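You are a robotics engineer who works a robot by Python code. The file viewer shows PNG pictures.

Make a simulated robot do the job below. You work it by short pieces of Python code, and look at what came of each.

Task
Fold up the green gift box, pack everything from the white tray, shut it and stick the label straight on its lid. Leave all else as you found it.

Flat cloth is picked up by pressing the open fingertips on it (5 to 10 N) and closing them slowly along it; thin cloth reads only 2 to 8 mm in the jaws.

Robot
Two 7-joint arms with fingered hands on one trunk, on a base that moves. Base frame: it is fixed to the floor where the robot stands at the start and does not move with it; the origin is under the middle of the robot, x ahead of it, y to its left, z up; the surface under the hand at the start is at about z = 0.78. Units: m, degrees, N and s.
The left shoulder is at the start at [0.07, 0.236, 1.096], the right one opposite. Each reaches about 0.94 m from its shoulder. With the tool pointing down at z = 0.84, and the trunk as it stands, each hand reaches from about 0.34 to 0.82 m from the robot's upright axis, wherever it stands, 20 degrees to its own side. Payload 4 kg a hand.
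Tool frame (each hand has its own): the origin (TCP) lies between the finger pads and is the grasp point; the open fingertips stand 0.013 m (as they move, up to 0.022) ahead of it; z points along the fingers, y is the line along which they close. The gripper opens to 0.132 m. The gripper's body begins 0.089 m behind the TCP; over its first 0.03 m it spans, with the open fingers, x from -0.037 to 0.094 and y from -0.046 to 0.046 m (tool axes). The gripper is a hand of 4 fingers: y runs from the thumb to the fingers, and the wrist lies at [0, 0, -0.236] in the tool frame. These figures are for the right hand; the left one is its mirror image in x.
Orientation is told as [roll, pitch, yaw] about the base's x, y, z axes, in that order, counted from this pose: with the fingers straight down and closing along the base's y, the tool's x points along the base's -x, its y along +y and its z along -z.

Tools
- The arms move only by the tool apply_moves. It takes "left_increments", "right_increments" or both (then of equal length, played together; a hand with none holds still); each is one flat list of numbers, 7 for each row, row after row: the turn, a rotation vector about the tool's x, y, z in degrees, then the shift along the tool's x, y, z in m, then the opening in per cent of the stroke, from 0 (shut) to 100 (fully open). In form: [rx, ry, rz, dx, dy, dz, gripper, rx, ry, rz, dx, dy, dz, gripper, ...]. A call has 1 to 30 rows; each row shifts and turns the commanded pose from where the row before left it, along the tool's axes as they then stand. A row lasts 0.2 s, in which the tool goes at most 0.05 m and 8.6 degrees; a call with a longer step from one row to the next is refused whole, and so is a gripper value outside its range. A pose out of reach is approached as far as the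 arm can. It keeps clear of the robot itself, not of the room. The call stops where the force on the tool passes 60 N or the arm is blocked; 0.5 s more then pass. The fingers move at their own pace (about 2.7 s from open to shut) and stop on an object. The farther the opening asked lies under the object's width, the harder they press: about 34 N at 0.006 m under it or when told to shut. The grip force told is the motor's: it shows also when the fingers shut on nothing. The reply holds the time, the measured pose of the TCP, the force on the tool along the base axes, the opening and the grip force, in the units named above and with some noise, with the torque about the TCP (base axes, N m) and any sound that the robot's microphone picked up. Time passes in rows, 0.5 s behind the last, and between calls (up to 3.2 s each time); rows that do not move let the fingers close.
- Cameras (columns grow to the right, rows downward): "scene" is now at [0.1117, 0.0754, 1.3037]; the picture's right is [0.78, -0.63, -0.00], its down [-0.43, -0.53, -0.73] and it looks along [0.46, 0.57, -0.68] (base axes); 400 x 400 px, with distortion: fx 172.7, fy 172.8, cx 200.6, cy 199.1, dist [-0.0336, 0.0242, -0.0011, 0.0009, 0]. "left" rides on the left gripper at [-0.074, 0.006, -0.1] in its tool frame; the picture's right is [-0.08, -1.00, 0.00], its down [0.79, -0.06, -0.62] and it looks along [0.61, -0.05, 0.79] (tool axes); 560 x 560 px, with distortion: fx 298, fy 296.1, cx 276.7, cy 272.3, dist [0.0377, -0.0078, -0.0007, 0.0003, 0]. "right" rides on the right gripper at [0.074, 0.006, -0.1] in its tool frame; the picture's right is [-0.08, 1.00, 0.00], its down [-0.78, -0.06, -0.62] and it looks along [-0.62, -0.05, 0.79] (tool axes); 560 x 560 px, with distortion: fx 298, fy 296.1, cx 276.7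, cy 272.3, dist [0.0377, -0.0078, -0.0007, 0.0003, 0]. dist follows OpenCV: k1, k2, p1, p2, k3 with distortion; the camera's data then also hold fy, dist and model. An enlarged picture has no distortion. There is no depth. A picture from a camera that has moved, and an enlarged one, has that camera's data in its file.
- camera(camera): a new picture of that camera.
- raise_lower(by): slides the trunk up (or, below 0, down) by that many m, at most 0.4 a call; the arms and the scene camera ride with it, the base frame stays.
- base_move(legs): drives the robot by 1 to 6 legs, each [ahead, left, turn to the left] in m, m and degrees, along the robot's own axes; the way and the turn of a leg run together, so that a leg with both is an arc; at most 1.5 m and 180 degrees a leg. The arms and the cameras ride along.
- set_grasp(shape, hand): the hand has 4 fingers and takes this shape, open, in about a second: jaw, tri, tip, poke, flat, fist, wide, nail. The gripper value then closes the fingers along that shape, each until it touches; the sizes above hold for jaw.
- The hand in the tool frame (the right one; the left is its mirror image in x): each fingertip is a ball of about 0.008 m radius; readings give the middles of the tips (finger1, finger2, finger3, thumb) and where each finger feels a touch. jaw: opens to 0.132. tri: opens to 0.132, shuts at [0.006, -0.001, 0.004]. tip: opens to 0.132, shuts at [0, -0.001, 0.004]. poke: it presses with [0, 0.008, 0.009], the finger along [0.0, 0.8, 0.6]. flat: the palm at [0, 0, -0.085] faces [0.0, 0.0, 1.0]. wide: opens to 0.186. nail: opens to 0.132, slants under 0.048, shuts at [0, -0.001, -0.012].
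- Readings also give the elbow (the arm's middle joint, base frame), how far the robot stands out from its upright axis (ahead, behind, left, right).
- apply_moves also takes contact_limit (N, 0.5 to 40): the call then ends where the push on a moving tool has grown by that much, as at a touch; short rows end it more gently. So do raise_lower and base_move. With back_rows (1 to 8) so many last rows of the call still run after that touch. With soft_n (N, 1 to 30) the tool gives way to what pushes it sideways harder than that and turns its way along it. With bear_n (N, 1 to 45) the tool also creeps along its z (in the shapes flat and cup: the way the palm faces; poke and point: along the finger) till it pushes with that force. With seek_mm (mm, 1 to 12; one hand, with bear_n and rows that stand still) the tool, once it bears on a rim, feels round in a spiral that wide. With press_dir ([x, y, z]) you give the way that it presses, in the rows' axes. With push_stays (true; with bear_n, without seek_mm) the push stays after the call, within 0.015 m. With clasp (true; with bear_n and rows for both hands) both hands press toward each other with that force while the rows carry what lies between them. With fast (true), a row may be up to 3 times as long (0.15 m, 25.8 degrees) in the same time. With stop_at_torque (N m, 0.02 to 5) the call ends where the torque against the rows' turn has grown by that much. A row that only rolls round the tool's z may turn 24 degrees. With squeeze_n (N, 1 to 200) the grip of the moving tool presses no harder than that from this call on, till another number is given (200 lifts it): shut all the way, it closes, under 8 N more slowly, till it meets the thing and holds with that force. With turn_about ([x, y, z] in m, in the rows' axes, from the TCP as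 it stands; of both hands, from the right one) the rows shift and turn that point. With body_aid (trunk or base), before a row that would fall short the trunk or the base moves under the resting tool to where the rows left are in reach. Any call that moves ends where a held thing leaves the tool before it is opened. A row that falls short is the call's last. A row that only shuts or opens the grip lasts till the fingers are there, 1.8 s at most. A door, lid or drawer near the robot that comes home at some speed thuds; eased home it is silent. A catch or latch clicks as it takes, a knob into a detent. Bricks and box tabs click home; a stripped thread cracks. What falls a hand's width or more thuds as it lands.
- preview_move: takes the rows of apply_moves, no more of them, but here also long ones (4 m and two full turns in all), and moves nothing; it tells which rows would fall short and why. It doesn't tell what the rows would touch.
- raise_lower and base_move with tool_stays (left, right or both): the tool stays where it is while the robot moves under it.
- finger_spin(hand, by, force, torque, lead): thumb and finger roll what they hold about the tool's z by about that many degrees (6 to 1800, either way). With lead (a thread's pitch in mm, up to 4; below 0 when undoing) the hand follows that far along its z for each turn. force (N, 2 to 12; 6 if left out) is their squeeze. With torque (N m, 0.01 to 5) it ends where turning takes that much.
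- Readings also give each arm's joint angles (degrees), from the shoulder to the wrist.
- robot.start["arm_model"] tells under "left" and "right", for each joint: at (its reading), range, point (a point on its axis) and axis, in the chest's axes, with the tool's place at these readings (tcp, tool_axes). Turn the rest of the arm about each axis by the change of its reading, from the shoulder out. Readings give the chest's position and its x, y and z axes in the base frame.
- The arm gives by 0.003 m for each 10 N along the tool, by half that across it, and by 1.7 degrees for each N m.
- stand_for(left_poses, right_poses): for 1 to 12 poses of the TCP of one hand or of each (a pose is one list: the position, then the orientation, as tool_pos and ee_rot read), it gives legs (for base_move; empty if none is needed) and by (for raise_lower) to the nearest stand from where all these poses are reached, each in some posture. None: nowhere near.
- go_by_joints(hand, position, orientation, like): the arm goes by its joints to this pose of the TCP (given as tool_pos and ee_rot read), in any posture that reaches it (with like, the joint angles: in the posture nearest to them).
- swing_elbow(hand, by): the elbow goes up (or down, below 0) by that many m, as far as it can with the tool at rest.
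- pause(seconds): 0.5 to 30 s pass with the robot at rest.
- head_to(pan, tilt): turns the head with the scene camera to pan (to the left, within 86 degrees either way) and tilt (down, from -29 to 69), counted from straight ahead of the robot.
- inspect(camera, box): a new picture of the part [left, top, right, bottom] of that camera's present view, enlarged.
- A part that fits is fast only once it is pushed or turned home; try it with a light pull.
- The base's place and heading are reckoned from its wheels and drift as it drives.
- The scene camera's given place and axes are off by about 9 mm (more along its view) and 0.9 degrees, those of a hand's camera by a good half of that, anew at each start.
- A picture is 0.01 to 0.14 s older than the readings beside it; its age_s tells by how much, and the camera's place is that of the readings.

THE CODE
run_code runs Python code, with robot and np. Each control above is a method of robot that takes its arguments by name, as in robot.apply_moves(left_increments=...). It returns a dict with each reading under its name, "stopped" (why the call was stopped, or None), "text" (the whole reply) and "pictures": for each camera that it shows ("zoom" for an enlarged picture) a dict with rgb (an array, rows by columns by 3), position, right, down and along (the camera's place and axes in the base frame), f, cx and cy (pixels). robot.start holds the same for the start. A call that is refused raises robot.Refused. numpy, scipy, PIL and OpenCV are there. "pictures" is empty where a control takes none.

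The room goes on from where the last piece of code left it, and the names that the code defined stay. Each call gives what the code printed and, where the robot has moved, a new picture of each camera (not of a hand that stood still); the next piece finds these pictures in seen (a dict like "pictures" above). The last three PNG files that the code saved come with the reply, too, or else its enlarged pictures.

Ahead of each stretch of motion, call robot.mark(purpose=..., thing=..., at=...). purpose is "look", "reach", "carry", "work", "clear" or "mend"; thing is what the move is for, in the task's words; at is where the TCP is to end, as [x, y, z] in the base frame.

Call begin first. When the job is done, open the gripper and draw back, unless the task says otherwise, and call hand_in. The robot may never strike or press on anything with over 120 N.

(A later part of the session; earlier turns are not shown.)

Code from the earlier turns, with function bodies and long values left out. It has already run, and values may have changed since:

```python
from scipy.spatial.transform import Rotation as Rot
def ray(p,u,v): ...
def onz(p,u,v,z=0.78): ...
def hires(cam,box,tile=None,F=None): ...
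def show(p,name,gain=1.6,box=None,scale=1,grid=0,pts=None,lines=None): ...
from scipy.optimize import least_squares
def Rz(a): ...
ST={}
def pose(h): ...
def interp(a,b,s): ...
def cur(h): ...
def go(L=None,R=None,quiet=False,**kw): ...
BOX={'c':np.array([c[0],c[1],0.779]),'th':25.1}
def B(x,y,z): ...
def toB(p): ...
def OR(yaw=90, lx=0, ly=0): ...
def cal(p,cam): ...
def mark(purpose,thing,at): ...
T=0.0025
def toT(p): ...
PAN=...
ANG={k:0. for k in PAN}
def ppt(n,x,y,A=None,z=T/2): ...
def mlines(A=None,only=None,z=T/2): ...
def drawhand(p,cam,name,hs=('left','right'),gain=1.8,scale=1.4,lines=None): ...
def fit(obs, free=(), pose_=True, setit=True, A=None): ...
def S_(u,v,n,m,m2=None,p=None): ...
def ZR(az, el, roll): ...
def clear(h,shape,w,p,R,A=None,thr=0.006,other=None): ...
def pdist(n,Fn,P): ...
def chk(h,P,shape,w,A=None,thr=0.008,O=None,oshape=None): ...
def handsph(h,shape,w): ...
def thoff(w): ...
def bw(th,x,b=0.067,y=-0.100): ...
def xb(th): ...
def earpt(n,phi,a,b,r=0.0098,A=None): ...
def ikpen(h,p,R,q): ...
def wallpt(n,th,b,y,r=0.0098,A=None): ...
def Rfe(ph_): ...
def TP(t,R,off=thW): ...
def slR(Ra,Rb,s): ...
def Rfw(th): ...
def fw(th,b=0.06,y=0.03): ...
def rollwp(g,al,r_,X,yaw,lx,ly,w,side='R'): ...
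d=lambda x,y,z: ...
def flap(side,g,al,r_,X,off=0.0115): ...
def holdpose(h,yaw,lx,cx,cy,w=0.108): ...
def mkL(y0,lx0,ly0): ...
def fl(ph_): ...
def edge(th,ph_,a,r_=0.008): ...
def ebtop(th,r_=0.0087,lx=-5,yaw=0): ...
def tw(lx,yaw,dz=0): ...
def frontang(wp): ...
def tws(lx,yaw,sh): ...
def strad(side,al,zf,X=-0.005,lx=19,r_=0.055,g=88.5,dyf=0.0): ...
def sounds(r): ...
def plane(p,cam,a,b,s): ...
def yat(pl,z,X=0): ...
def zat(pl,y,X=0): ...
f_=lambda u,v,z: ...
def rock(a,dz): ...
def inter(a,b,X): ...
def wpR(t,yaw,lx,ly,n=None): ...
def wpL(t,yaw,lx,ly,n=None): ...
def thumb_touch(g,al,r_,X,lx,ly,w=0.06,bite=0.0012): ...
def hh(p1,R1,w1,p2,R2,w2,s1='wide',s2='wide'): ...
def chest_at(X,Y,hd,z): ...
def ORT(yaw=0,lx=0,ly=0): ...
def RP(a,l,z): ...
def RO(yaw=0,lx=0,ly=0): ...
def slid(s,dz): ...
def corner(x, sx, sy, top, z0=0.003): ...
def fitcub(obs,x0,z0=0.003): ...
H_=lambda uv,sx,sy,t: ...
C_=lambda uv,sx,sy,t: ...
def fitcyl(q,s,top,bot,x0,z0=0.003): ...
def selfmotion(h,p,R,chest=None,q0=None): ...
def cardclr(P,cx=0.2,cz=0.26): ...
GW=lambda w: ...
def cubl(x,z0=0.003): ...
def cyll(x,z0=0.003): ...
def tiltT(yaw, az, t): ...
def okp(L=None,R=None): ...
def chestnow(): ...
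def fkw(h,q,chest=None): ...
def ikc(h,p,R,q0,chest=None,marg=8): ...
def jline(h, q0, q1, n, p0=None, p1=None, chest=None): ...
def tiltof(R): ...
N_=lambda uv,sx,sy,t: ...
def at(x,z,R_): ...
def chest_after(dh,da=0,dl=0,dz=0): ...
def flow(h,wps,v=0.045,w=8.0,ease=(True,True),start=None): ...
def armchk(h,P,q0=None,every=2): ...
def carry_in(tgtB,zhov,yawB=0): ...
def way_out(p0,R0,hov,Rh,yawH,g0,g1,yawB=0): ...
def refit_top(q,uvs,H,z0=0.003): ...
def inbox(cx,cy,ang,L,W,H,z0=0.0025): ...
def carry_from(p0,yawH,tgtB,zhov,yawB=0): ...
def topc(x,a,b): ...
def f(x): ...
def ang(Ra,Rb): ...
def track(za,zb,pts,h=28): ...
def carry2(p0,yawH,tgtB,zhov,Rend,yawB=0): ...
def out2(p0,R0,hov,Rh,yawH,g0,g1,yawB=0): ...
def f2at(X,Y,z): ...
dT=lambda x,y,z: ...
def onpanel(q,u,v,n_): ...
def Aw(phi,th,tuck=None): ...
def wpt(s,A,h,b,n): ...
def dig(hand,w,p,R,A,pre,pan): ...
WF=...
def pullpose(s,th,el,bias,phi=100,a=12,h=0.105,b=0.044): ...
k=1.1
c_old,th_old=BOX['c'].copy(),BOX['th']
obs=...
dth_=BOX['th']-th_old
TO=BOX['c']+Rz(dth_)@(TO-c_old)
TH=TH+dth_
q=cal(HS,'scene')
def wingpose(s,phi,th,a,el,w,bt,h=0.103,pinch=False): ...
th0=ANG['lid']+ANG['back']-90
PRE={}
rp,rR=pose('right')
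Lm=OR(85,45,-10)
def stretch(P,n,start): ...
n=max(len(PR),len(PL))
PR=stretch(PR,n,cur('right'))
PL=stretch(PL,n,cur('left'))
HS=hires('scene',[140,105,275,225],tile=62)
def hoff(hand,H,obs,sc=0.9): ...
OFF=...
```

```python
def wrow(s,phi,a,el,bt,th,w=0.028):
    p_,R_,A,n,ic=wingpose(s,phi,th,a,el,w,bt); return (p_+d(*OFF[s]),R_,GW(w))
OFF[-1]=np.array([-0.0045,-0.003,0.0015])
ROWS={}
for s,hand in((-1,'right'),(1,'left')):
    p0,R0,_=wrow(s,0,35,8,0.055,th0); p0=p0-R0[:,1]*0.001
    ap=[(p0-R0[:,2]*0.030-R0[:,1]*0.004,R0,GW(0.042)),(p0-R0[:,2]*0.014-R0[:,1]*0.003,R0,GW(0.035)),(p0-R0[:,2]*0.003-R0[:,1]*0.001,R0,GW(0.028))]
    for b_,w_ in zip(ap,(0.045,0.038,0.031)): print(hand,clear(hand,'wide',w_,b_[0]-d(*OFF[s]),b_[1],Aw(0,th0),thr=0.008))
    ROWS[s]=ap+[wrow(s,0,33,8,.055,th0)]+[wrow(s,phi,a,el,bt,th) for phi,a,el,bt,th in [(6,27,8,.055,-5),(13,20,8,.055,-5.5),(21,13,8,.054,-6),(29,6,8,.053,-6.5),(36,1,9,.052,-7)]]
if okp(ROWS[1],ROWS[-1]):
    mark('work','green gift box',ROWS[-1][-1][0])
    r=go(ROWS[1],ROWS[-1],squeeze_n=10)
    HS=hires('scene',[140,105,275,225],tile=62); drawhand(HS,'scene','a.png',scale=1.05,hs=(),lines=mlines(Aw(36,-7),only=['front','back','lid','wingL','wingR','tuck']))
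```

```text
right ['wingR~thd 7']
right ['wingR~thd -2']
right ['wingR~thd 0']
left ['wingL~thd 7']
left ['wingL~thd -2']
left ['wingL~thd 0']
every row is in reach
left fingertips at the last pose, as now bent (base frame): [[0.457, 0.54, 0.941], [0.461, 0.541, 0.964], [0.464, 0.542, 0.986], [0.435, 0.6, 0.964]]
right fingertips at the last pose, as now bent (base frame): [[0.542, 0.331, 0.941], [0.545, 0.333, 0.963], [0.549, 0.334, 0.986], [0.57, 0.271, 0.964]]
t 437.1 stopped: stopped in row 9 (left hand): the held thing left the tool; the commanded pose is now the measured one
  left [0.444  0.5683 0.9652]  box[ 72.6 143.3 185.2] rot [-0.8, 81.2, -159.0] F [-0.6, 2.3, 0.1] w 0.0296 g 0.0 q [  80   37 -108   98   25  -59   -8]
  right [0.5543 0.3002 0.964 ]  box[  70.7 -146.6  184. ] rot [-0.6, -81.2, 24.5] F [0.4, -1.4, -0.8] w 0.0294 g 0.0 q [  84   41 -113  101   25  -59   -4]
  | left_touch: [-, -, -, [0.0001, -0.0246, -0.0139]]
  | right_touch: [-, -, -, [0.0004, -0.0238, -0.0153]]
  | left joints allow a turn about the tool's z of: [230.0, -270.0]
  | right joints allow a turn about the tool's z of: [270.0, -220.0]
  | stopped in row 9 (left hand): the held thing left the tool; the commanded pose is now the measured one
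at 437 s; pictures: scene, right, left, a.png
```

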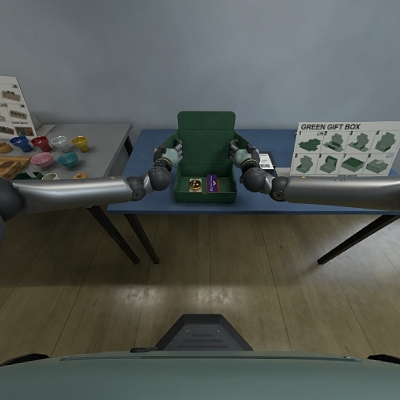

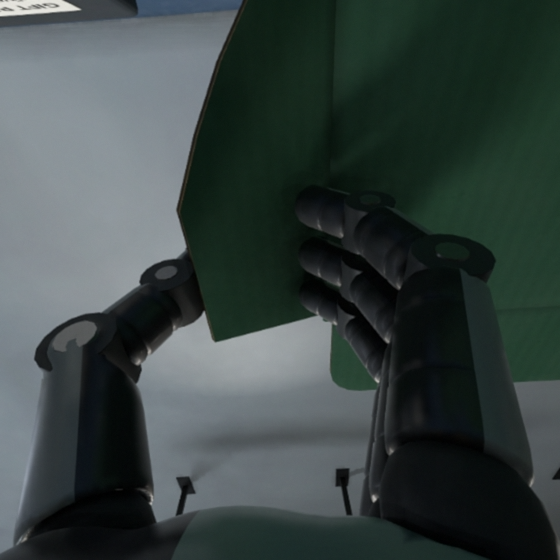

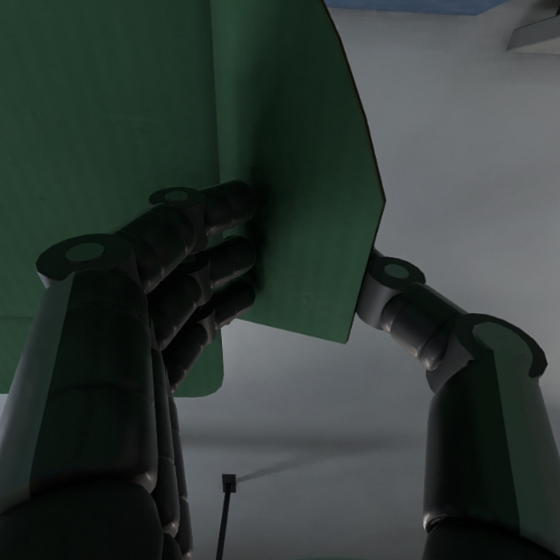

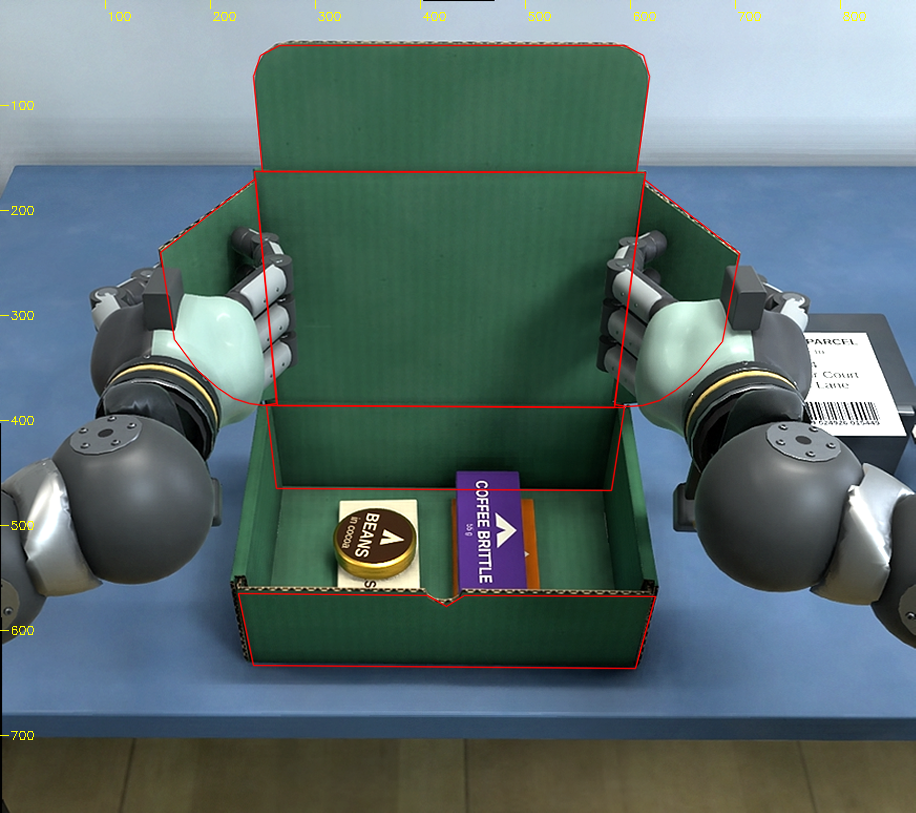

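```python
BOX['c']=B(0.002,0,0)
for s in(-1,1): ROWS[s]=[wrow(s,phi,a,el,bt,th) for phi,a,el,bt,th in WF[5:]]
if okp(ROWS[1],ROWS[-1]):
    mark('work','green gift box',ROWS[-1][-1][0])
    r=go(ROWS[1],ROWS[-1])
    HS=hires('scene',[140,105,275,225],tile=62); drawhand(HS,'scene','a.png',scale=1.05,hs=(),lines=mlines(Aw(100,-5),only=['front','back','lid','wingL','wingR','tuck']))
    for h_,nm_ in(('left','b.png'),('right','c.png')):
        globals()['H'+h_]=hires(h_,[40,0,520,480],tile=260); show(cal(globals()['H'+h_],h_),nm_,2.2,scale=0.9,grid=100,lines=mlines(Aw(100,-5),only=['lid','wingL','wingR'],z=0.00125))
```

```text
every row is in reach
left fingertips at the last pose, as now bent (base frame): [[0.434, 0.489, 0.943], [0.442, 0.491, 0.964], [0.45, 0.492, 0.986], [0.432, 0.539, 0.965]]
right fingertips at the last pose, as now bent (base frame): [[0.489, 0.349, 0.944], [0.496, 0.354, 0.965], [0.502, 0.358, 0.987], [0.523, 0.313, 0.966]]
t 439.0 stopped: None
  left [0.4324 0.5107 0.9654]  box[ 37.7  94.7 185.4] rot [0.1, 69.8, -169.0] F [-0.3, 1.7, -0.4] w 0.0279 g 0.0 q [ 72  41 -85 105 -11 -53   2]
  right [0.5064 0.3322 0.9663]  box[ 36.9 -98.5 186.3] rot [0.0, -69.7, 34.8] F [1.4, -3.5, 0.3] w 0.0286 g 0.0 q [ 77  45 -91 108 -11 -52   7]
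  | left_touch: [-, -, -, [0.0009, -0.0159, 0.0051]]
  | right_touch: [-, -, -, [-0.0003, -0.0152, 0.0057]]
  | left joints allow a turn about the tool's z of: [230.0, -230.0]
  | right joints allow a turn about the tool's z of: [260.0, -220.0]
at 439 s; pictures: scene, right, left, a.png, b.png, c.png
```

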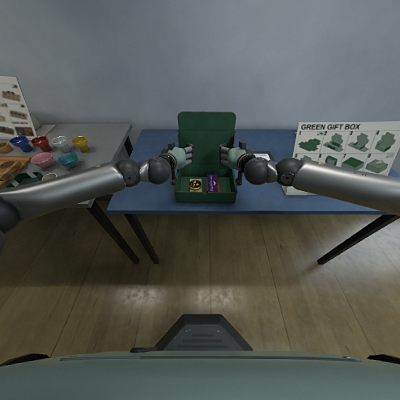

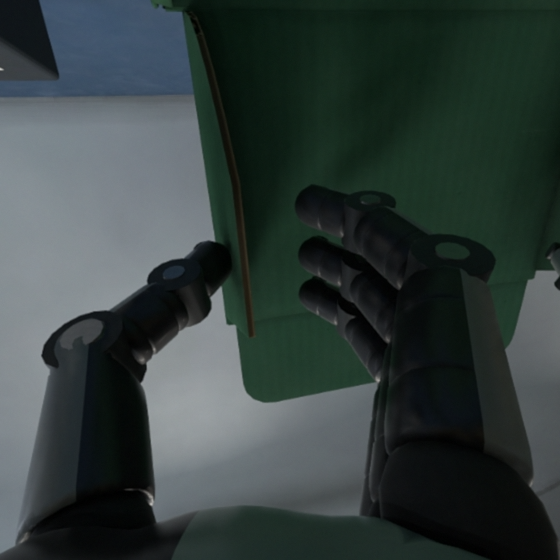

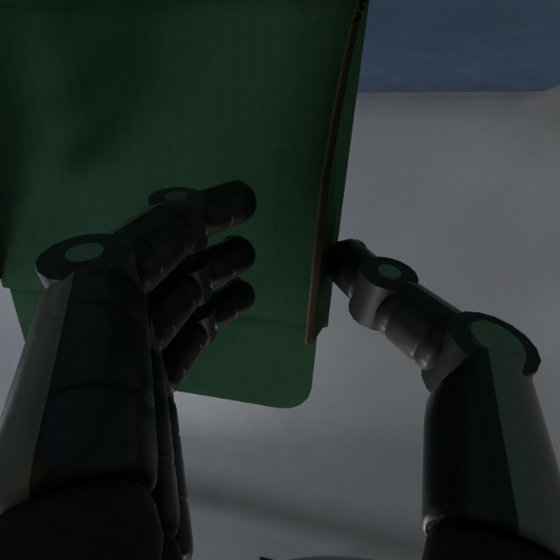

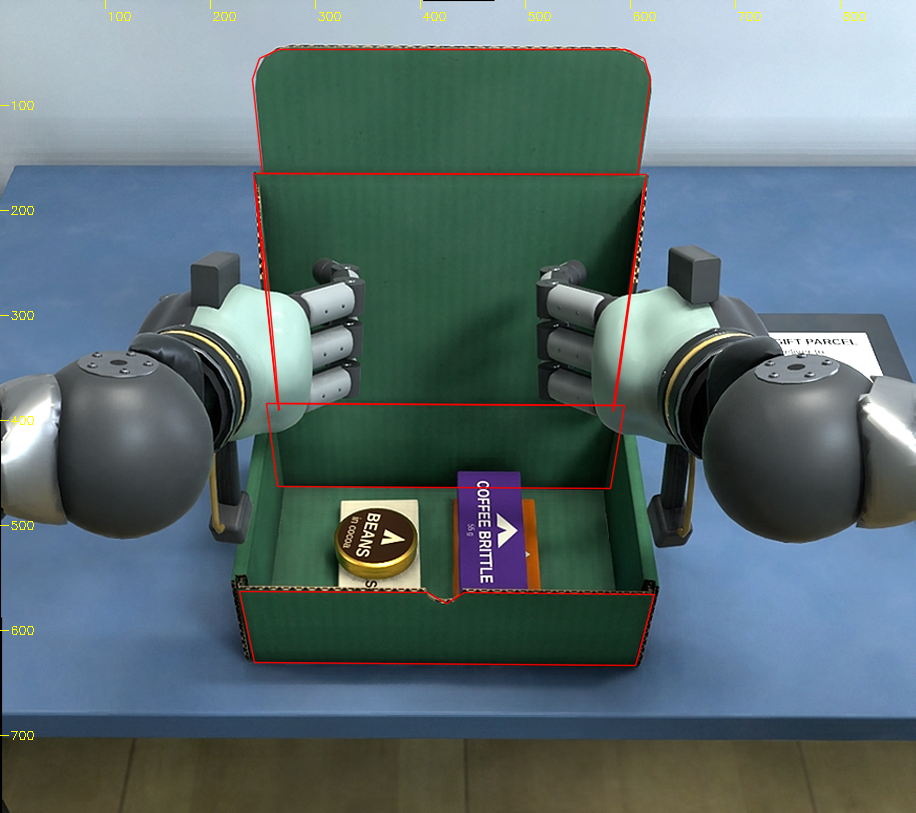

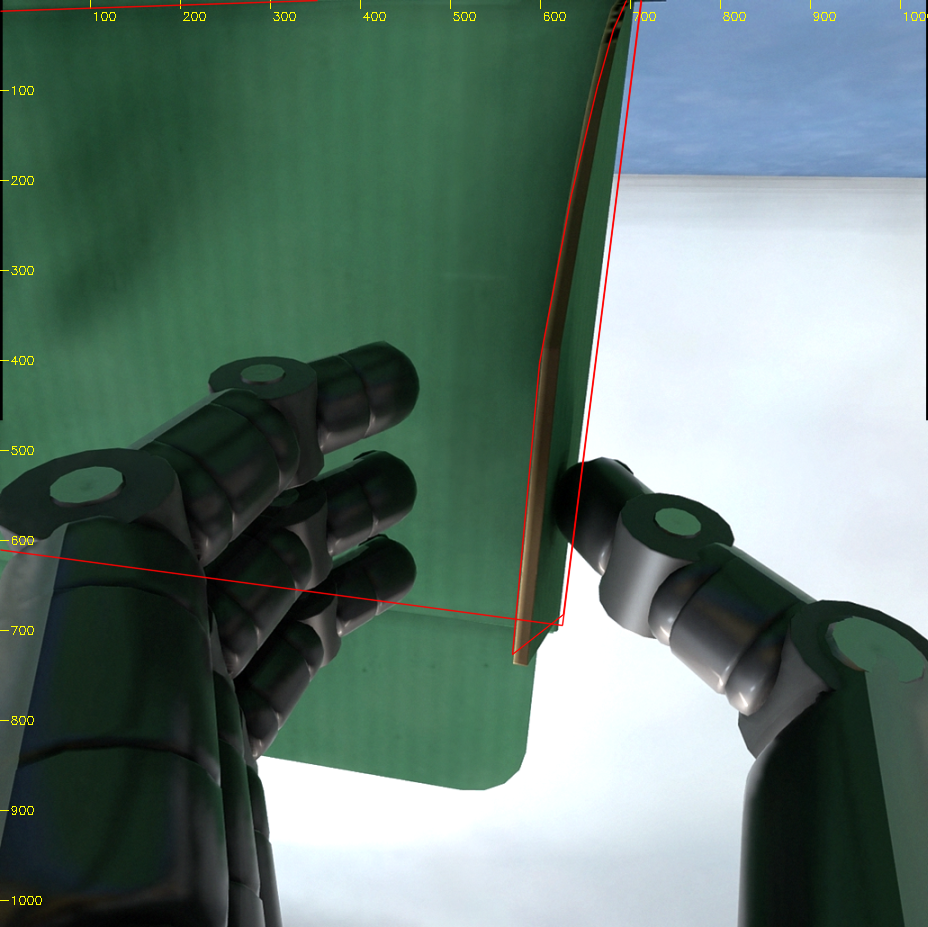

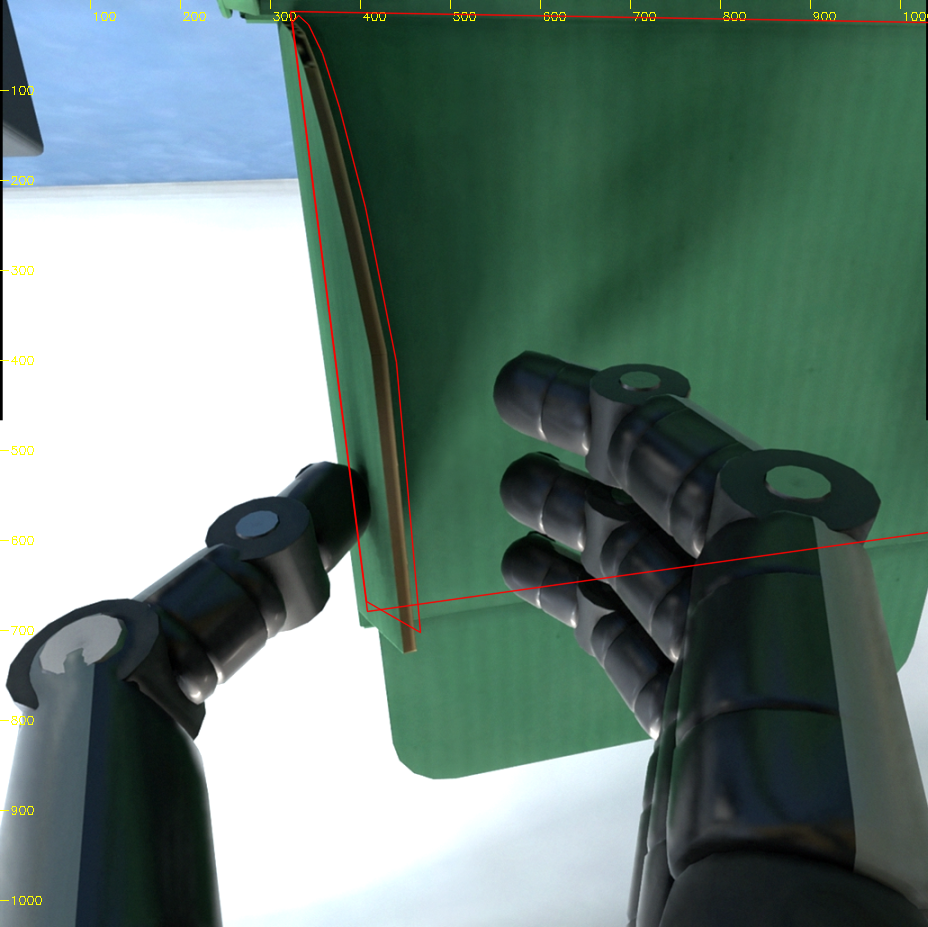

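```python
def prow(s,th,el,bias,phi=100.5,a=12,h=0.103,b=0.044):
    k_=1-bias/np.hypot(h,b); p_,R_,A,n,ic=wingpose(s,phi,th,a,el,0.028,b*k_,h*k_); return (p_+d(*OFF[s]),R_,GW(0.028))
PU=[(-2,20,.003),(3,19,.005),(9,18,.007),(16,16,.008),(22,15,.009)]
for s in(-1,1): ROWS[s]=[prow(s,*x_) for x_ in PU]
for i,x_ in enumerate(PU): print([c for c in clear('right','wide',0.028,ROWS[-1][i][0]-d(*OFF[-1]),ROWS[-1][i][1],Aw(100,x_[0]),thr=0.012) if not c.startswith('wingR')])
if okp(ROWS[1],ROWS[-1]):
    mark('work','green gift box',ROWS[-1][-1][0])
    r=go(ROWS[1],ROWS[-1])
    HS=hires('scene',[140,105,275,225],tile=62); drawhand(HS,'scene','a.png',scale=1.05,hs=(),lines=mlines(Aw(100,22),only=['front','back','lid','wingL','wingR','tuck']))
    for h_,nm_ in(('left','b.png'),('right','c.png')):
        globals()['H'+h_]=hires(h_,[40,0,520,480],tile=260); show(cal(globals()['H'+h_],h_),nm_,2.5,scale=0.9,grid=100)
```

```text
[]
[]
[]
[]
[]
every row is in reach
left fingertips at the last pose, as now bent (base frame): [[0.402, 0.475, 0.908], [0.408, 0.476, 0.931], [0.414, 0.477, 0.953], [0.398, 0.52, 0.931]]
right fingertips at the last pose, as now bent (base frame): [[0.455, 0.336, 0.909], [0.46, 0.339, 0.932], [0.464, 0.342, 0.954], [0.484, 0.302, 0.932]]
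t 441.4 stopped: None
  left [0.3995 0.4967 0.9319]  box[  1.9  94.5 151.9] rot [0.0, 75.1, -169.4] F [0.4, 0.2, -0.5] w 0.0281 g 0.1 q [  72   42 -101  110   21  -54  -15]
  right [0.4672 0.3185 0.9339]  box[ -4.6 -96.  153.9] rot [-0.2, -75.2, 34.7] F [0.4, -0.8, 0.8] w 0.0296 g 0.0 q [  76   46 -107  113   23  -55  -13]
  | left joints allow a turn about the tool's z of: [200.0, -270.0]
  | right joints allow a turn about the tool's z of: [260.0, -200.0]
at 441 s; pictures: scene, right, left, a.png, b.png, c.png
```

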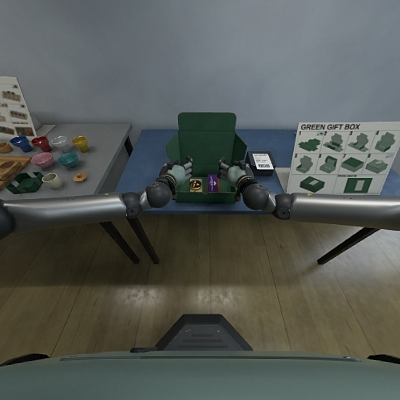

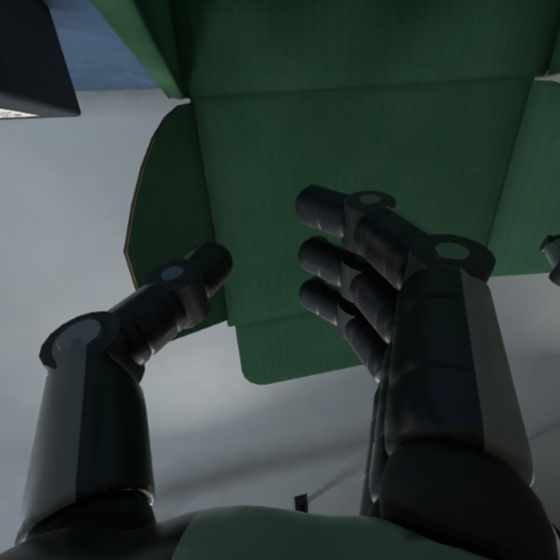

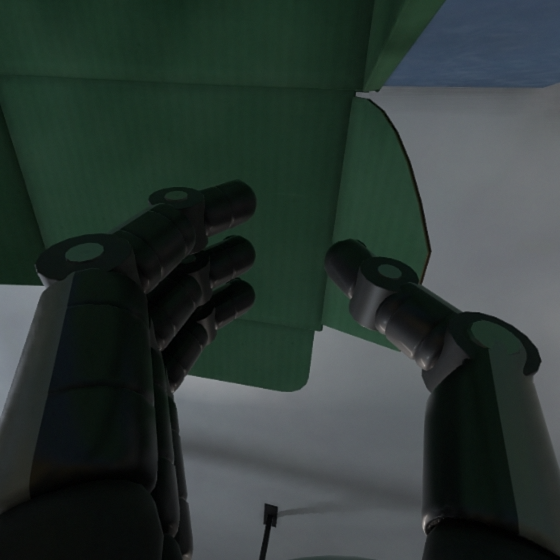

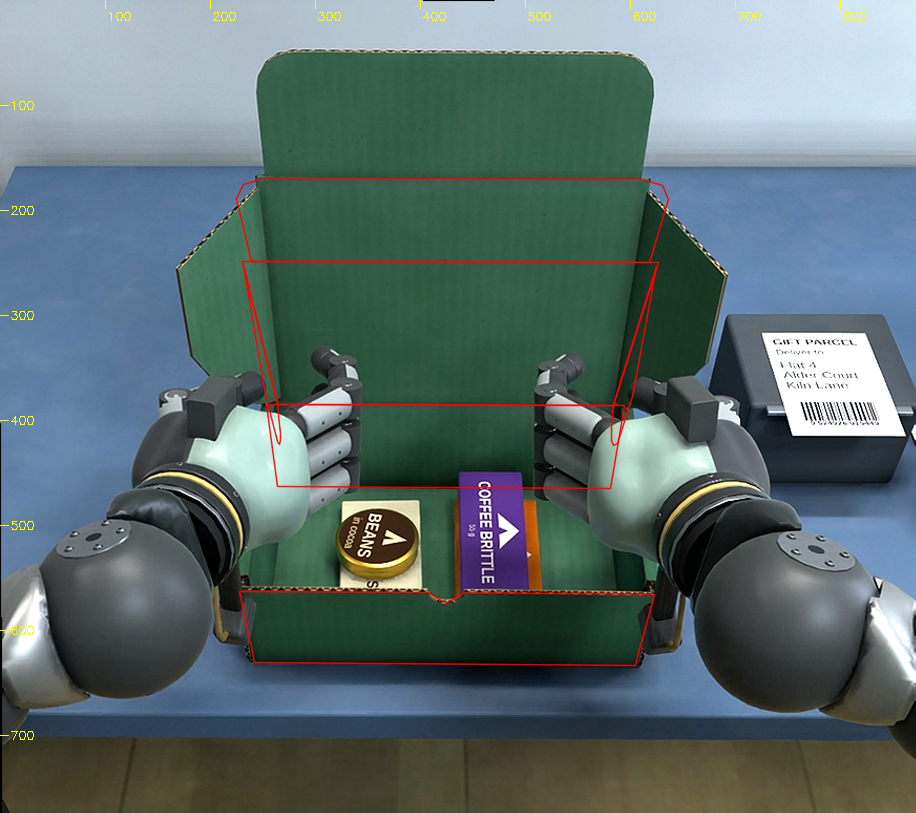

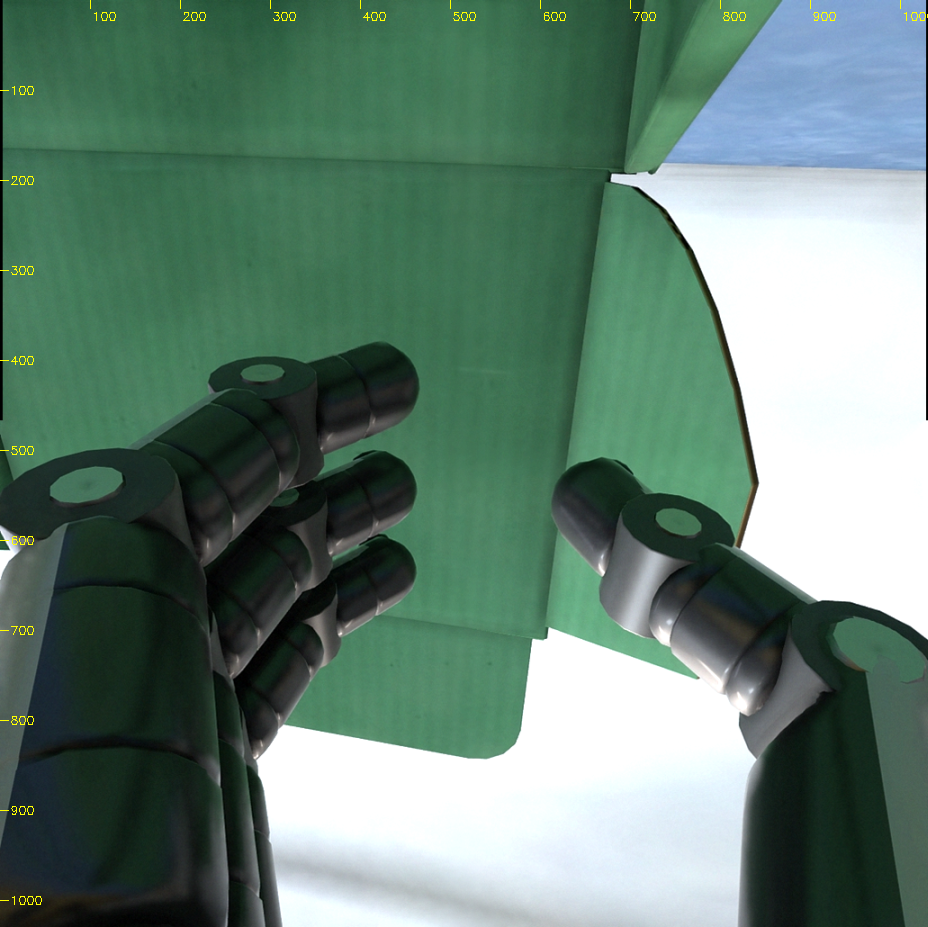

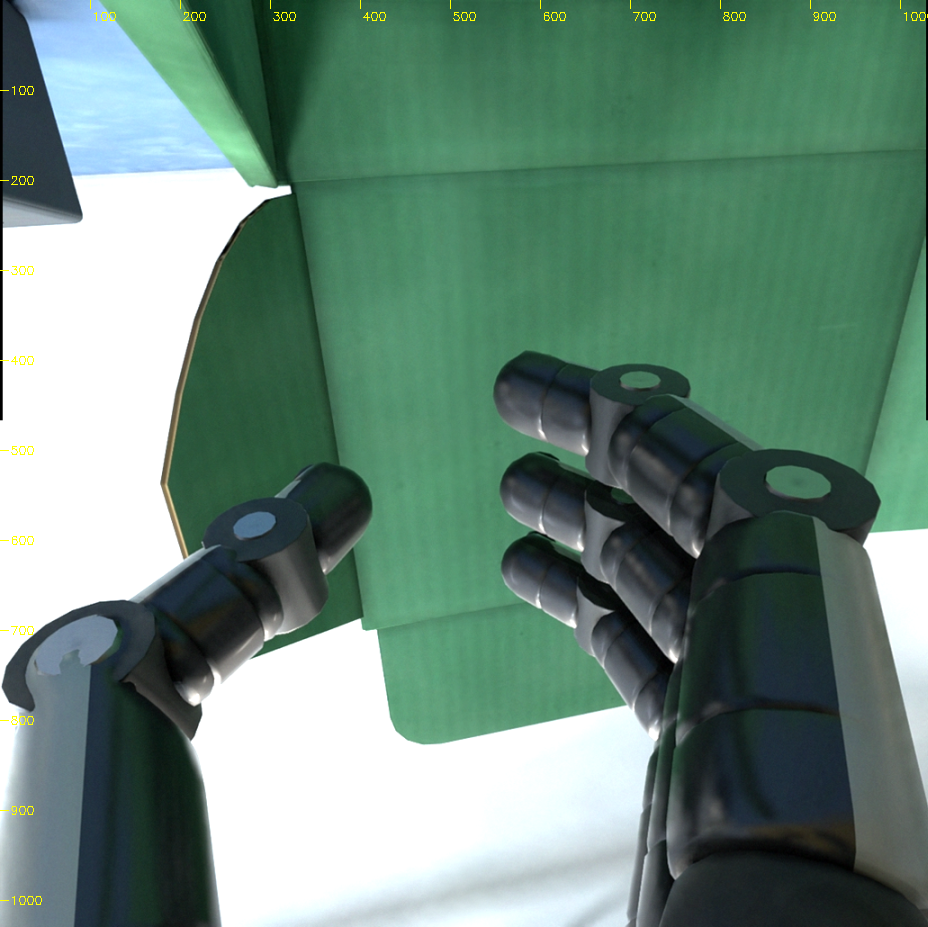

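```python
k=1.05
obs=[S_(177,269,'wingL',(0.289,0.183)),S_(191,356,'wingL',(0.232,0.183)),S_(727,274,'wingR',(0.289,-0.183)),S_(710,359,'wingR',(0.232,-0.183)),S_(257,177,'lid',(0.321,0.116)),S_(650,180,'lid',(0.321,-0.116)),S_(445,603,'front',(-0.149,0,0.00125)),
     S_(300,664,'front',(-0.0836,0.1,0),(-0.0836,-0.1,0)),S_(600,666,'front',(-0.0836,0.1,0),(-0.0836,-0.1,0)),S_(300,405,'lid',(0.16,0.1),(0.16,-0.1)),S_(500,406,'lid',(0.16,0.1),(0.16,-0.1))]
ANG.update(wingL=52,wingR=52)
fit(obs,['wingL','wingR','lid'])
th0=ANG['lid']+ANG['back']-90; print(th0)
OFF={1:hoff('left',Hleft,[((756,483),'wingL',(0.232,0.183)),((698,678),'wingL',(0.289,0.183)),((547,638),'lid',(0.321,0.116)),((609,182),'lid',(0.162,0.116))]),
     -1:hoff('right',Hright,[((165,484),'wingR',(0.232,-0.183)),((363,629),'lid',(0.321,-0.116)),((292,192),'lid',(0.162,-0.116))])}
```

```text
moved [ 0.1 -1.1] turned -0.4 table [ 125. -423.] -0.3 {'wingL': 48.6, 'wingR': 48.5, 'lid': -2.7} res [0.5, 1.0, 0.3, 0.4, 0.9, 0.1, 0.8, 0.4, 0.9, 0.5, 0.1]
-3.3215134197898237
left [-0.8 -0.6  1. ] [-0.3 -0.5  2.   0.5  0.5 -1.1  0.2 -0.1 -0.3 -0.2  0.2 -1.1]
right [ 0.2 -1.9  2.7] [-0.2 -0.3  0.9  0.5  0.2 -0.8 -0.2  0.3 -0.4]
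at 441 s; pictures: none, as the robot has not moved
```

```python
OFF[-1]=np.array([-0.002,-0.0025,0.002]); OFF[1]=np.array([-0.0015,-0.0005,0.001])
def pinrow(s,th,el,bias,w=0.0,phi=100,a=12,h=0.105,b=0.043):
    k_=1-bias/np.hypot(h,b); p_,R_,A,n,ic=wingpose(s,phi,th,a,el,0.0,b*k_,h*k_,pinch=True)
    return (p_+d(*OFF[s])+R_[:,1]*max(w-0.001,0)/2,R_,GW(w))
for s,hand in((-1,'right'),(1,'left')):
    p1,R1,g1=wrow(s,48,6,15,0.05,th0); c_=cur(hand)
    ap=flow(hand,[(p1-R1[:,2]*0.05-R1[:,1]*0.004+[0,0,-0.008],R1,g1),(p1-R1[:,2]*0.022-R1[:,1]*0.010,R1,g1),(p1-R1[:,1]*0.002,R1,g1)],v=0.028,ease=(False,False))
    for b_ in ap: print(hand,clear(hand,'wide',0.028,b_[0]-d(*OFF[s]),b_[1],ANG,thr=0.008),end=' ')
    print()
    ROWS[s]=ap+[wrow(s,phi,a,el,bt,th) for phi,a,el,bt,th in [(59,6,18,.048,-4.5),(70,7,21,.046,-5),(81,9,24,.044,-5),(91,11,27,.043,-4.5),(99,12,30,.043,-4)]]
    ROWS[s]+=[pinrow(s,-3.5,30,0,w_) for w_ in(0.019,0.010,0.0)]
print(len(ROWS[1]),len(ROWS[-1]))
n=max(len(ROWS[1]),len(ROWS[-1]))
for s,hand in((-1,'right'),(1,'left')): ROWS[s]=[cur(hand)]*(n-len(ROWS[s]))+ROWS[s]
print([np.round(toB(b_[0])*1000) for b_ in ROWS[-1][-5:]])
if okp(ROWS[1],ROWS[-1]):
    mark('mend','green gift box',ROWS[-1][-1][0])
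    r=go(ROWS[1],ROWS[-1],squeeze_n=12)
    HS=hires('scene',[140,105,275,225],tile=62); drawhand(HS,'scene','a.png',scale=1.05,hs=(),lines=mlines(Aw(100,-3.5),only=['front','back','lid','wingL','wingR','tuck']))
```

```text
right [] right [] right [] right ['wingR~thd -2'] right ['wingR~thd 1'] 
left [] left [] left [] left ['wingL~thd -2'] left ['wingL~thd 1'] 
13 13
[array([  40., -104.,  187.]), array([ 38., -98., 187.]), array([  41., -102.,  189.]), array([  42., -106.,  189.]), array([  43., -111.,  189.])]
every row is in reach
left fingertips at the last pose, as now bent (base frame): [[0.43, 0.502, 0.946], [0.442, 0.504, 0.966], [0.453, 0.506, 0.986], [0.432, 0.548, 0.967]]
right fingertips at the last pose, as now bent (base frame): [[0.499, 0.335, 0.946], [0.509, 0.342, 0.966], [0.518, 0.348, 0.985], [0.533, 0.303, 0.967]]
t 445.2 stopped: None
  left [0.4325 0.5256 0.9677]  box[ 42.6 109.8 187.7] rot [-0.2, 60.3, -169.7] F [-0.8, 1.4, -0.9] w 0.011 g 11.8 q [ 71  38 -71 102 -39 -49  14]
  right [0.5172 0.3218 0.9667]  box[  43.6 -110.9  186.7] rot [-0.3, -60.1, 34.6] F [0.8, -1.6, 0.0] w 0.0113 g 12.1 q [ 76  43 -78 103 -38 -47  19]
  | left_touch: [[-0.024, 0.0045, 0.0022], -, -, [0.0002, -0.0016, 0.0026]]
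  | right_touch: [[0.0243, -0.0038, 0.002], -, -, [-0.0003, -0.0103, 0.0035]]
  | left joints allow a turn about the tool's z of: [230.0, -260.0]
  | right joints allow a turn about the tool's z of: [270.0, -230.0]
at 445 s; pictures: scene, right, left, a.png
```

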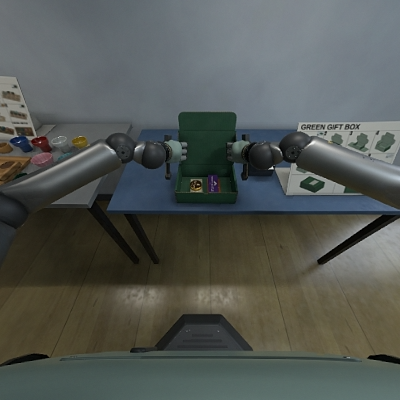

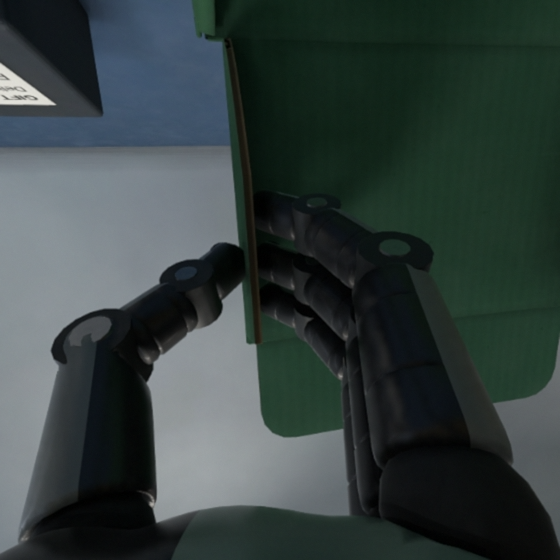

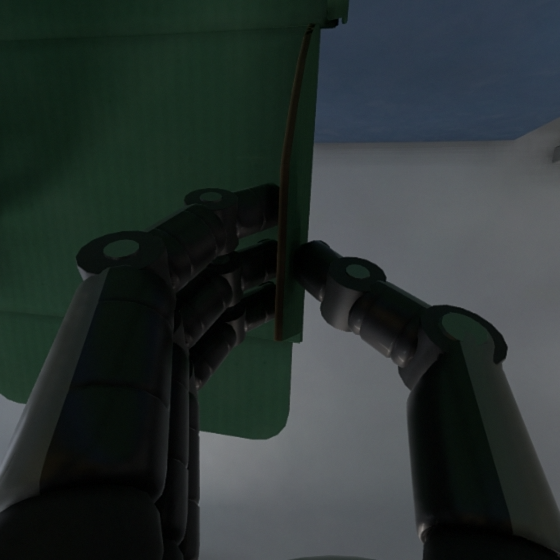

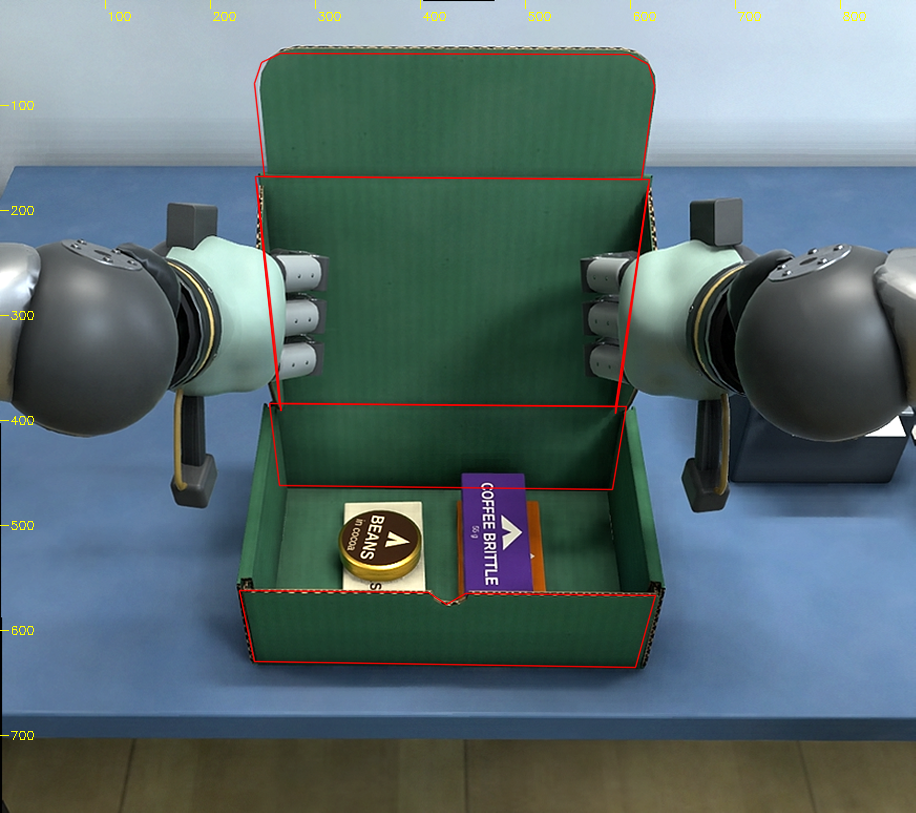

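```python
print(PAN, T)
HS=hires('scene',[140,105,275,225],tile=62); drawhand(HS,'scene','a.png',scale=1.05,hs=(),lines=mlines(Aw(95,-3.5),only=['front','back','lid','wingL','wingR','tuck']))
```

```text
{'floor': (None, None, None, [(-0.0836, -0.124), (-0.0836, 0.124), (0.0836, 0.124), (0.0836, -0.124)]), 'front': ('floor', (-0.0836, 0), (0, 1, 0), [(-0.0836, -0.1235), (-0.16, -0.1235), (-0.16, -0.011), (-0.149, 0), (-0.16, 0.011), (-0.16, 0.1235), (-0.0836, 0.1235)]), 'back': ('floor', (0.0836, 0), (0, -1, 0), [(0.0836, -0.1235), (0.16, -0.1235), (0.16, 0.1235), (0.0836, 0.1235)]), 'lid': ('back', (0.16, 0), (0, -1, 0), [(0.16, -0.116), (0.321, -0.116), (0.321, 0.116), (0.16, 0.116)]), 'tuck': ('lid', (0.321, 0), (0, -1, 0), [(0.321, -0.111), (0.375, -0.111), (0.386, -0.106), (0.391, -0.095), (0.391, 0.095), (0.386, 0.106), (0.375, 0.111), (0.321, 0.111)]), 'efL': ('front', (0, 0.123), (1, 0, 0), [(-0.0865, 0.123), (-0.0865, 0.197), (-0.091, 0.201), (-0.142, 0.201), (-0.154, 0.1765), (-0.158, 0.123)]), 'ebL': ('back', (0, 0.123), (1, 0, 0), [(0.0865, 0.123), (0.0865, 0.197), (0.091, 0.201), (0.142, 0.201), (0.154, 0.1765), (0.158, 0.123)]), 'outL': ('floor', (0, 0.1245), (1, 0, 0), [(-0.0836, 0.1245), (-0.0836, 0.2037), (0.0836, 0.2037), (0.0836, 0.1245)]), 'spL': ('outL', (0, 0.2037), (1, 0, 0), [(-0.0775, 0.2037), (-0.0775, 0.2115), (0.0775, 0.2115), (0.0775, 0.2037)]), 'inL': ('spL', (0, 0.2115), (1, 0, 0), [(-0.0775, 0.2115), (-0.0775, 0.285), (-0.058, 0.285), (-0.056, 0.289), (-0.031, 0.289), (-0.029, 0.285), (0.029, 0.285), (0.031, 0.289), (0.056, 0.289), (0.058, 0.285), (0.0775, 0.285), (0.0775, 0.2115)]), 'wingL': ('lid', (0, 0.116), (1, 0, 0), [(0.162, 0.116), (0.164, 0.126), (0.169, 0.137), (0.177, 0.148), (0.188, 0.158), (0.206, 0.171), (0.232, 0.183), (0.289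, 0.183), (0.317, 0.116)]), 'efR': ('front', (0, -0.123), (-1, 0, 0), [(-0.0865, -0.123), (-0.0865, -0.197), (-0.091, -0.201), (-0.142, -0.201), (-0.154, -0.1765), (-0.158, -0.123)]), 'ebR': ('back', (0, -0.123), (-1, 0, 0), [(0.0865, -0.123), (0.0865, -0.197), (0.091, -0.201), (0.142, -0.201), (0.154, -0.1765), (0.158, -0.123)]), 'outR': ('floor', (0, -0.1245), (-1, 0, 0), [(-0.0836, -0.1245), (-0.0836, -0.2037), (0.0836, -0.2037), (0.0836, -0.1245)]), 'spR': ('outR', (0, -0.2037), (-1, 0, 0), [(-0.0775, -0.2037), (-0.0775, -0.2115), (0.0775, -0.2115), (0.0775, -0.2037)]), 'inR': ('spR', (0, -0.2115), (-1, 0, 0), [(-0.0775, -0.2115), (-0.0775, -0.285), (-0.058, -0.285), (-0.056, -0.289), (-0.031, -0.289), (-0.029, -0.285), (0.029, -0.285), (0.031, -0.289), (0.056, -0.289), (0.058, -0.285), (0.0775, -0.285), (0.0775, -0.2115)]), 'wingR': ('lid', (0, -0.116), (-1, 0, 0), [(0.162, -0.116), (0.164, -0.126), (0.169, -0.137), (0.177, -0.148), (0.188, -0.158), (0.206, -0.171), (0.232, -0.183), (0.289, -0.183), (0.317, -0.116)])} 0.0025
at 445 s; pictures: a.png
```

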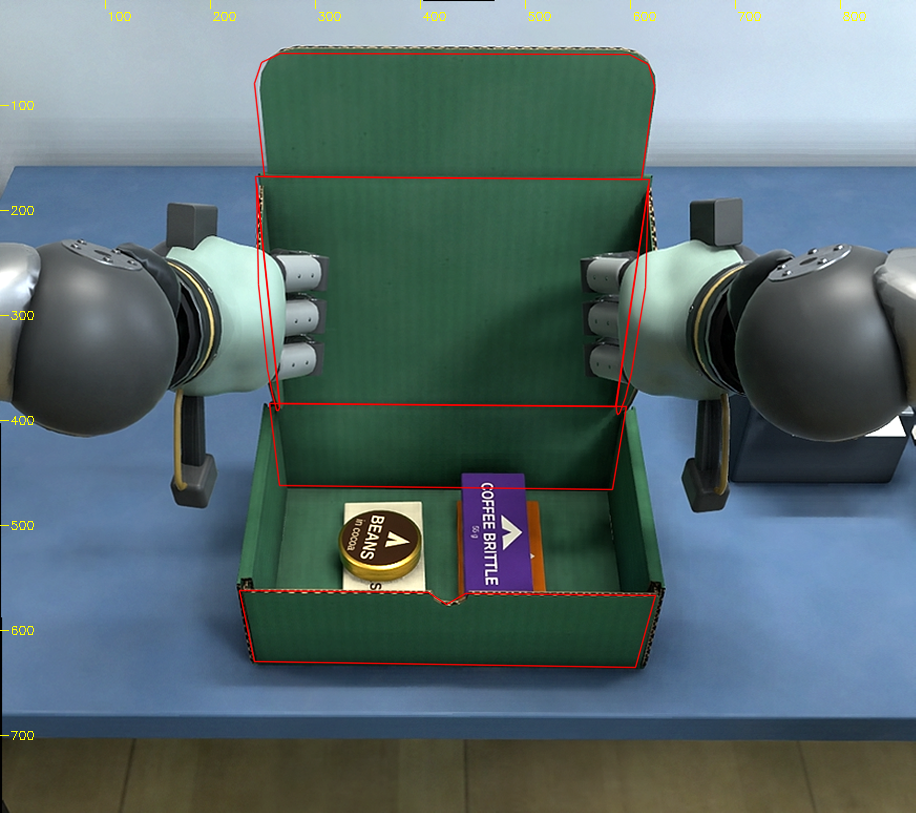

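```python
def pullrows(s,ths,bias=0.002,ex=0.0):
    out=[]
    for th in ths:
        el=np.interp(th,[-3.5,48],[30,7]); f=np.clip((th+3.5)/8,0,1)
        p,R,g=pinrow(s,th,el,bias*f); out.append((p+d(0,-s*ex*f,0),R,0))
    return out
for s,h in((-1,'right'),(1,'left')):
    p,R,g=pinrow(s,-3.5,30,0); print(h,np.round(toB(p)*1000,1),np.round(toB(pose(h)[0])*1000,1),np.round(np.degrees(Rot.from_matrix(R.T@pose(h)[1]).as_rotvec()),1))
ths=np.r_[-2.5,-1,np.arange(1,49,2.5)]
PR=pullrows(-1,ths,ex=0.002); PL=pullrows(1,ths)
print(okp(PL,PR))
for i in range(0,len(ths),3):
    A=Aw(97,ths[i])
    print(ths[i],np.round(toB(PR[i][0])*1000),clear('right','wide',0.008,PR[i][0],PR[i][1],A,0.008),clear('left','wide',0.008,PL[i][0],PL[i][1],A,0.008))
print(ST['left_force'],ST['right_force'])
```

```text
right [  43.  -110.8  189. ] [  43.6 -110.9  186.7] [ 0.1 -0.1 -0.1]
left [ 43.5 107.8 188. ] [ 42.6 109.8 187.7] [0.2 0.3 0. ]
every row is in reach
left fingertips at the last pose, as now bent (base frame): [[0.373, 0.487, 0.874], [0.376, 0.489, 0.897], [0.377, 0.491, 0.919], [0.37, 0.506, 0.897]]
right fingertips at the last pose, as now bent (base frame): [[0.451, 0.3, 0.875], [0.454, 0.299, 0.898], [0.456, 0.3, 0.921], [0.462, 0.284, 0.899]]
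True
-2.5 [  41. -111.  188.] ['wingR~f1d -0'] ['wingL~thd -1']
3.5 [  31. -109.  182.] ['wingR~thd 0'] ['wingL~thd -1']
11.0 [  18. -109.  175.] ['wingR~thd 0'] ['wingL~thd -1']
18.5 [   6. -109.  166.] ['wingR~thd 0'] ['wingL~thd -1']
26.0 [  -4. -109.  155.] ['wingR~thd 0'] ['wingL~thd -1']
33.5 [ -13. -109.  144.] ['wingR~thd 0'] ['wingL~thd -1']
41.0 [ -21. -109.  131.] ['wingR~thd 0'] ['wingL~thd -1']
48.5 [ -27. -109.  117.] ['wingR~thd 0'] ['wingL~thd -1']
[-0.8, 1.4, -0.9] [0.8, -1.6, 0.0]
at 445 s; pictures: scene
```

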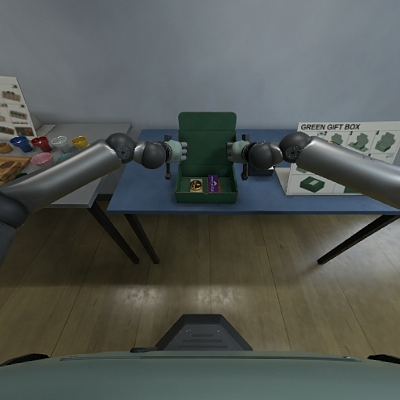

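```python
DO={}
for s,h in((-1,'right'),(1,'left')):
    DO[s]=toB(pose(h)[0])-toB(pinrow(s,-3.5,30,0)[0])
def pullrows(s,ths,bias=0.002):
    out=[]; ex={-1:0.003,1:0.0012}[s]
    for th in ths:
        el=np.interp(th,[-3.5,48],[30,7]); f=np.clip((th+3.5)/8,0,1)
        p,R,g=pinrow(s,th,el,bias*f); o=DO[s].copy()
        c_,s_=np.cos(np.radians(th+3.5)),np.sin(np.radians(th+3.5))
        o=np.array([c_*o[0]-s_*o[2],o[1]-s*ex*f,s_*o[0]+c_*o[2]])
        out.append((p+d(*o),R,0))
    return out
ths=np.r_[-2.5,-1,np.arange(1,22,2.5)]
PR=pullrows(-1,ths); PL=pullrows(1,ths)
if okp(PL,PR):
    mark('work','lid of the green gift box',PR[-1][0])
    r=go(PL,PR,contact_limit=12)
HS=hires('scene',[140,105,275,225],tile=62); drawhand(HS,'scene','a.png',scale=1.05,hs=(),lines=mlines(Aw(96,21),only=['front','back','lid','wingL','wingR','tuck']))
```

```text
every row is in reach
left fingertips at the last pose, as now bent (base frame): [[0.395, 0.498, 0.918], [0.402, 0.5, 0.94], [0.408, 0.503, 0.962], [0.396, 0.518, 0.941]]
right fingertips at the last pose, as now bent (base frame): [[0.475, 0.309, 0.919], [0.482, 0.311, 0.941], [0.488, 0.315, 0.963], [0.49, 0.296, 0.942]]
t 448.4 stopped: None
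  left [0.395  0.5103 0.9453]  box[  2.1 109.9 165.3] rot [0.4, 71.1, -169.1] F [-1.5, 2.2, 3.9] w 0.0064 g 12.2 q [ 67  45 -87 111   2 -54  -8]
  right [0.4795 0.3086 0.9442]  box[   3.7 -108.8  164.2] rot [0.4, -71.3, 33.7] F [-0.3, -4.6, 2.9] w 0.0051 g 12.6 q [ 73  49 -95 113   4 -54  -4]
  | left_touch: [[-0.0242, 0.0039, 0.0035], [-0.001, 0.0021, 0.0012], [0.0225, -0.0008, 0.0018], [0.0011, -0.0019, 0.0035]]
  | right_touch: [[0.0236, -0.0043, 0.0032], [0.0007, -0.0063, 0.0024], [-0.0217, -0.0075, 0.0017], [-0.0003, -0.0096, 0.0044]]
  | left joints allow a turn about the tool's z of: [210.0, -250.0]
  | right joints allow a turn about the tool's z of: [260.0, -210.0]
at 448 s; pictures: scene, right, left, a.png
```

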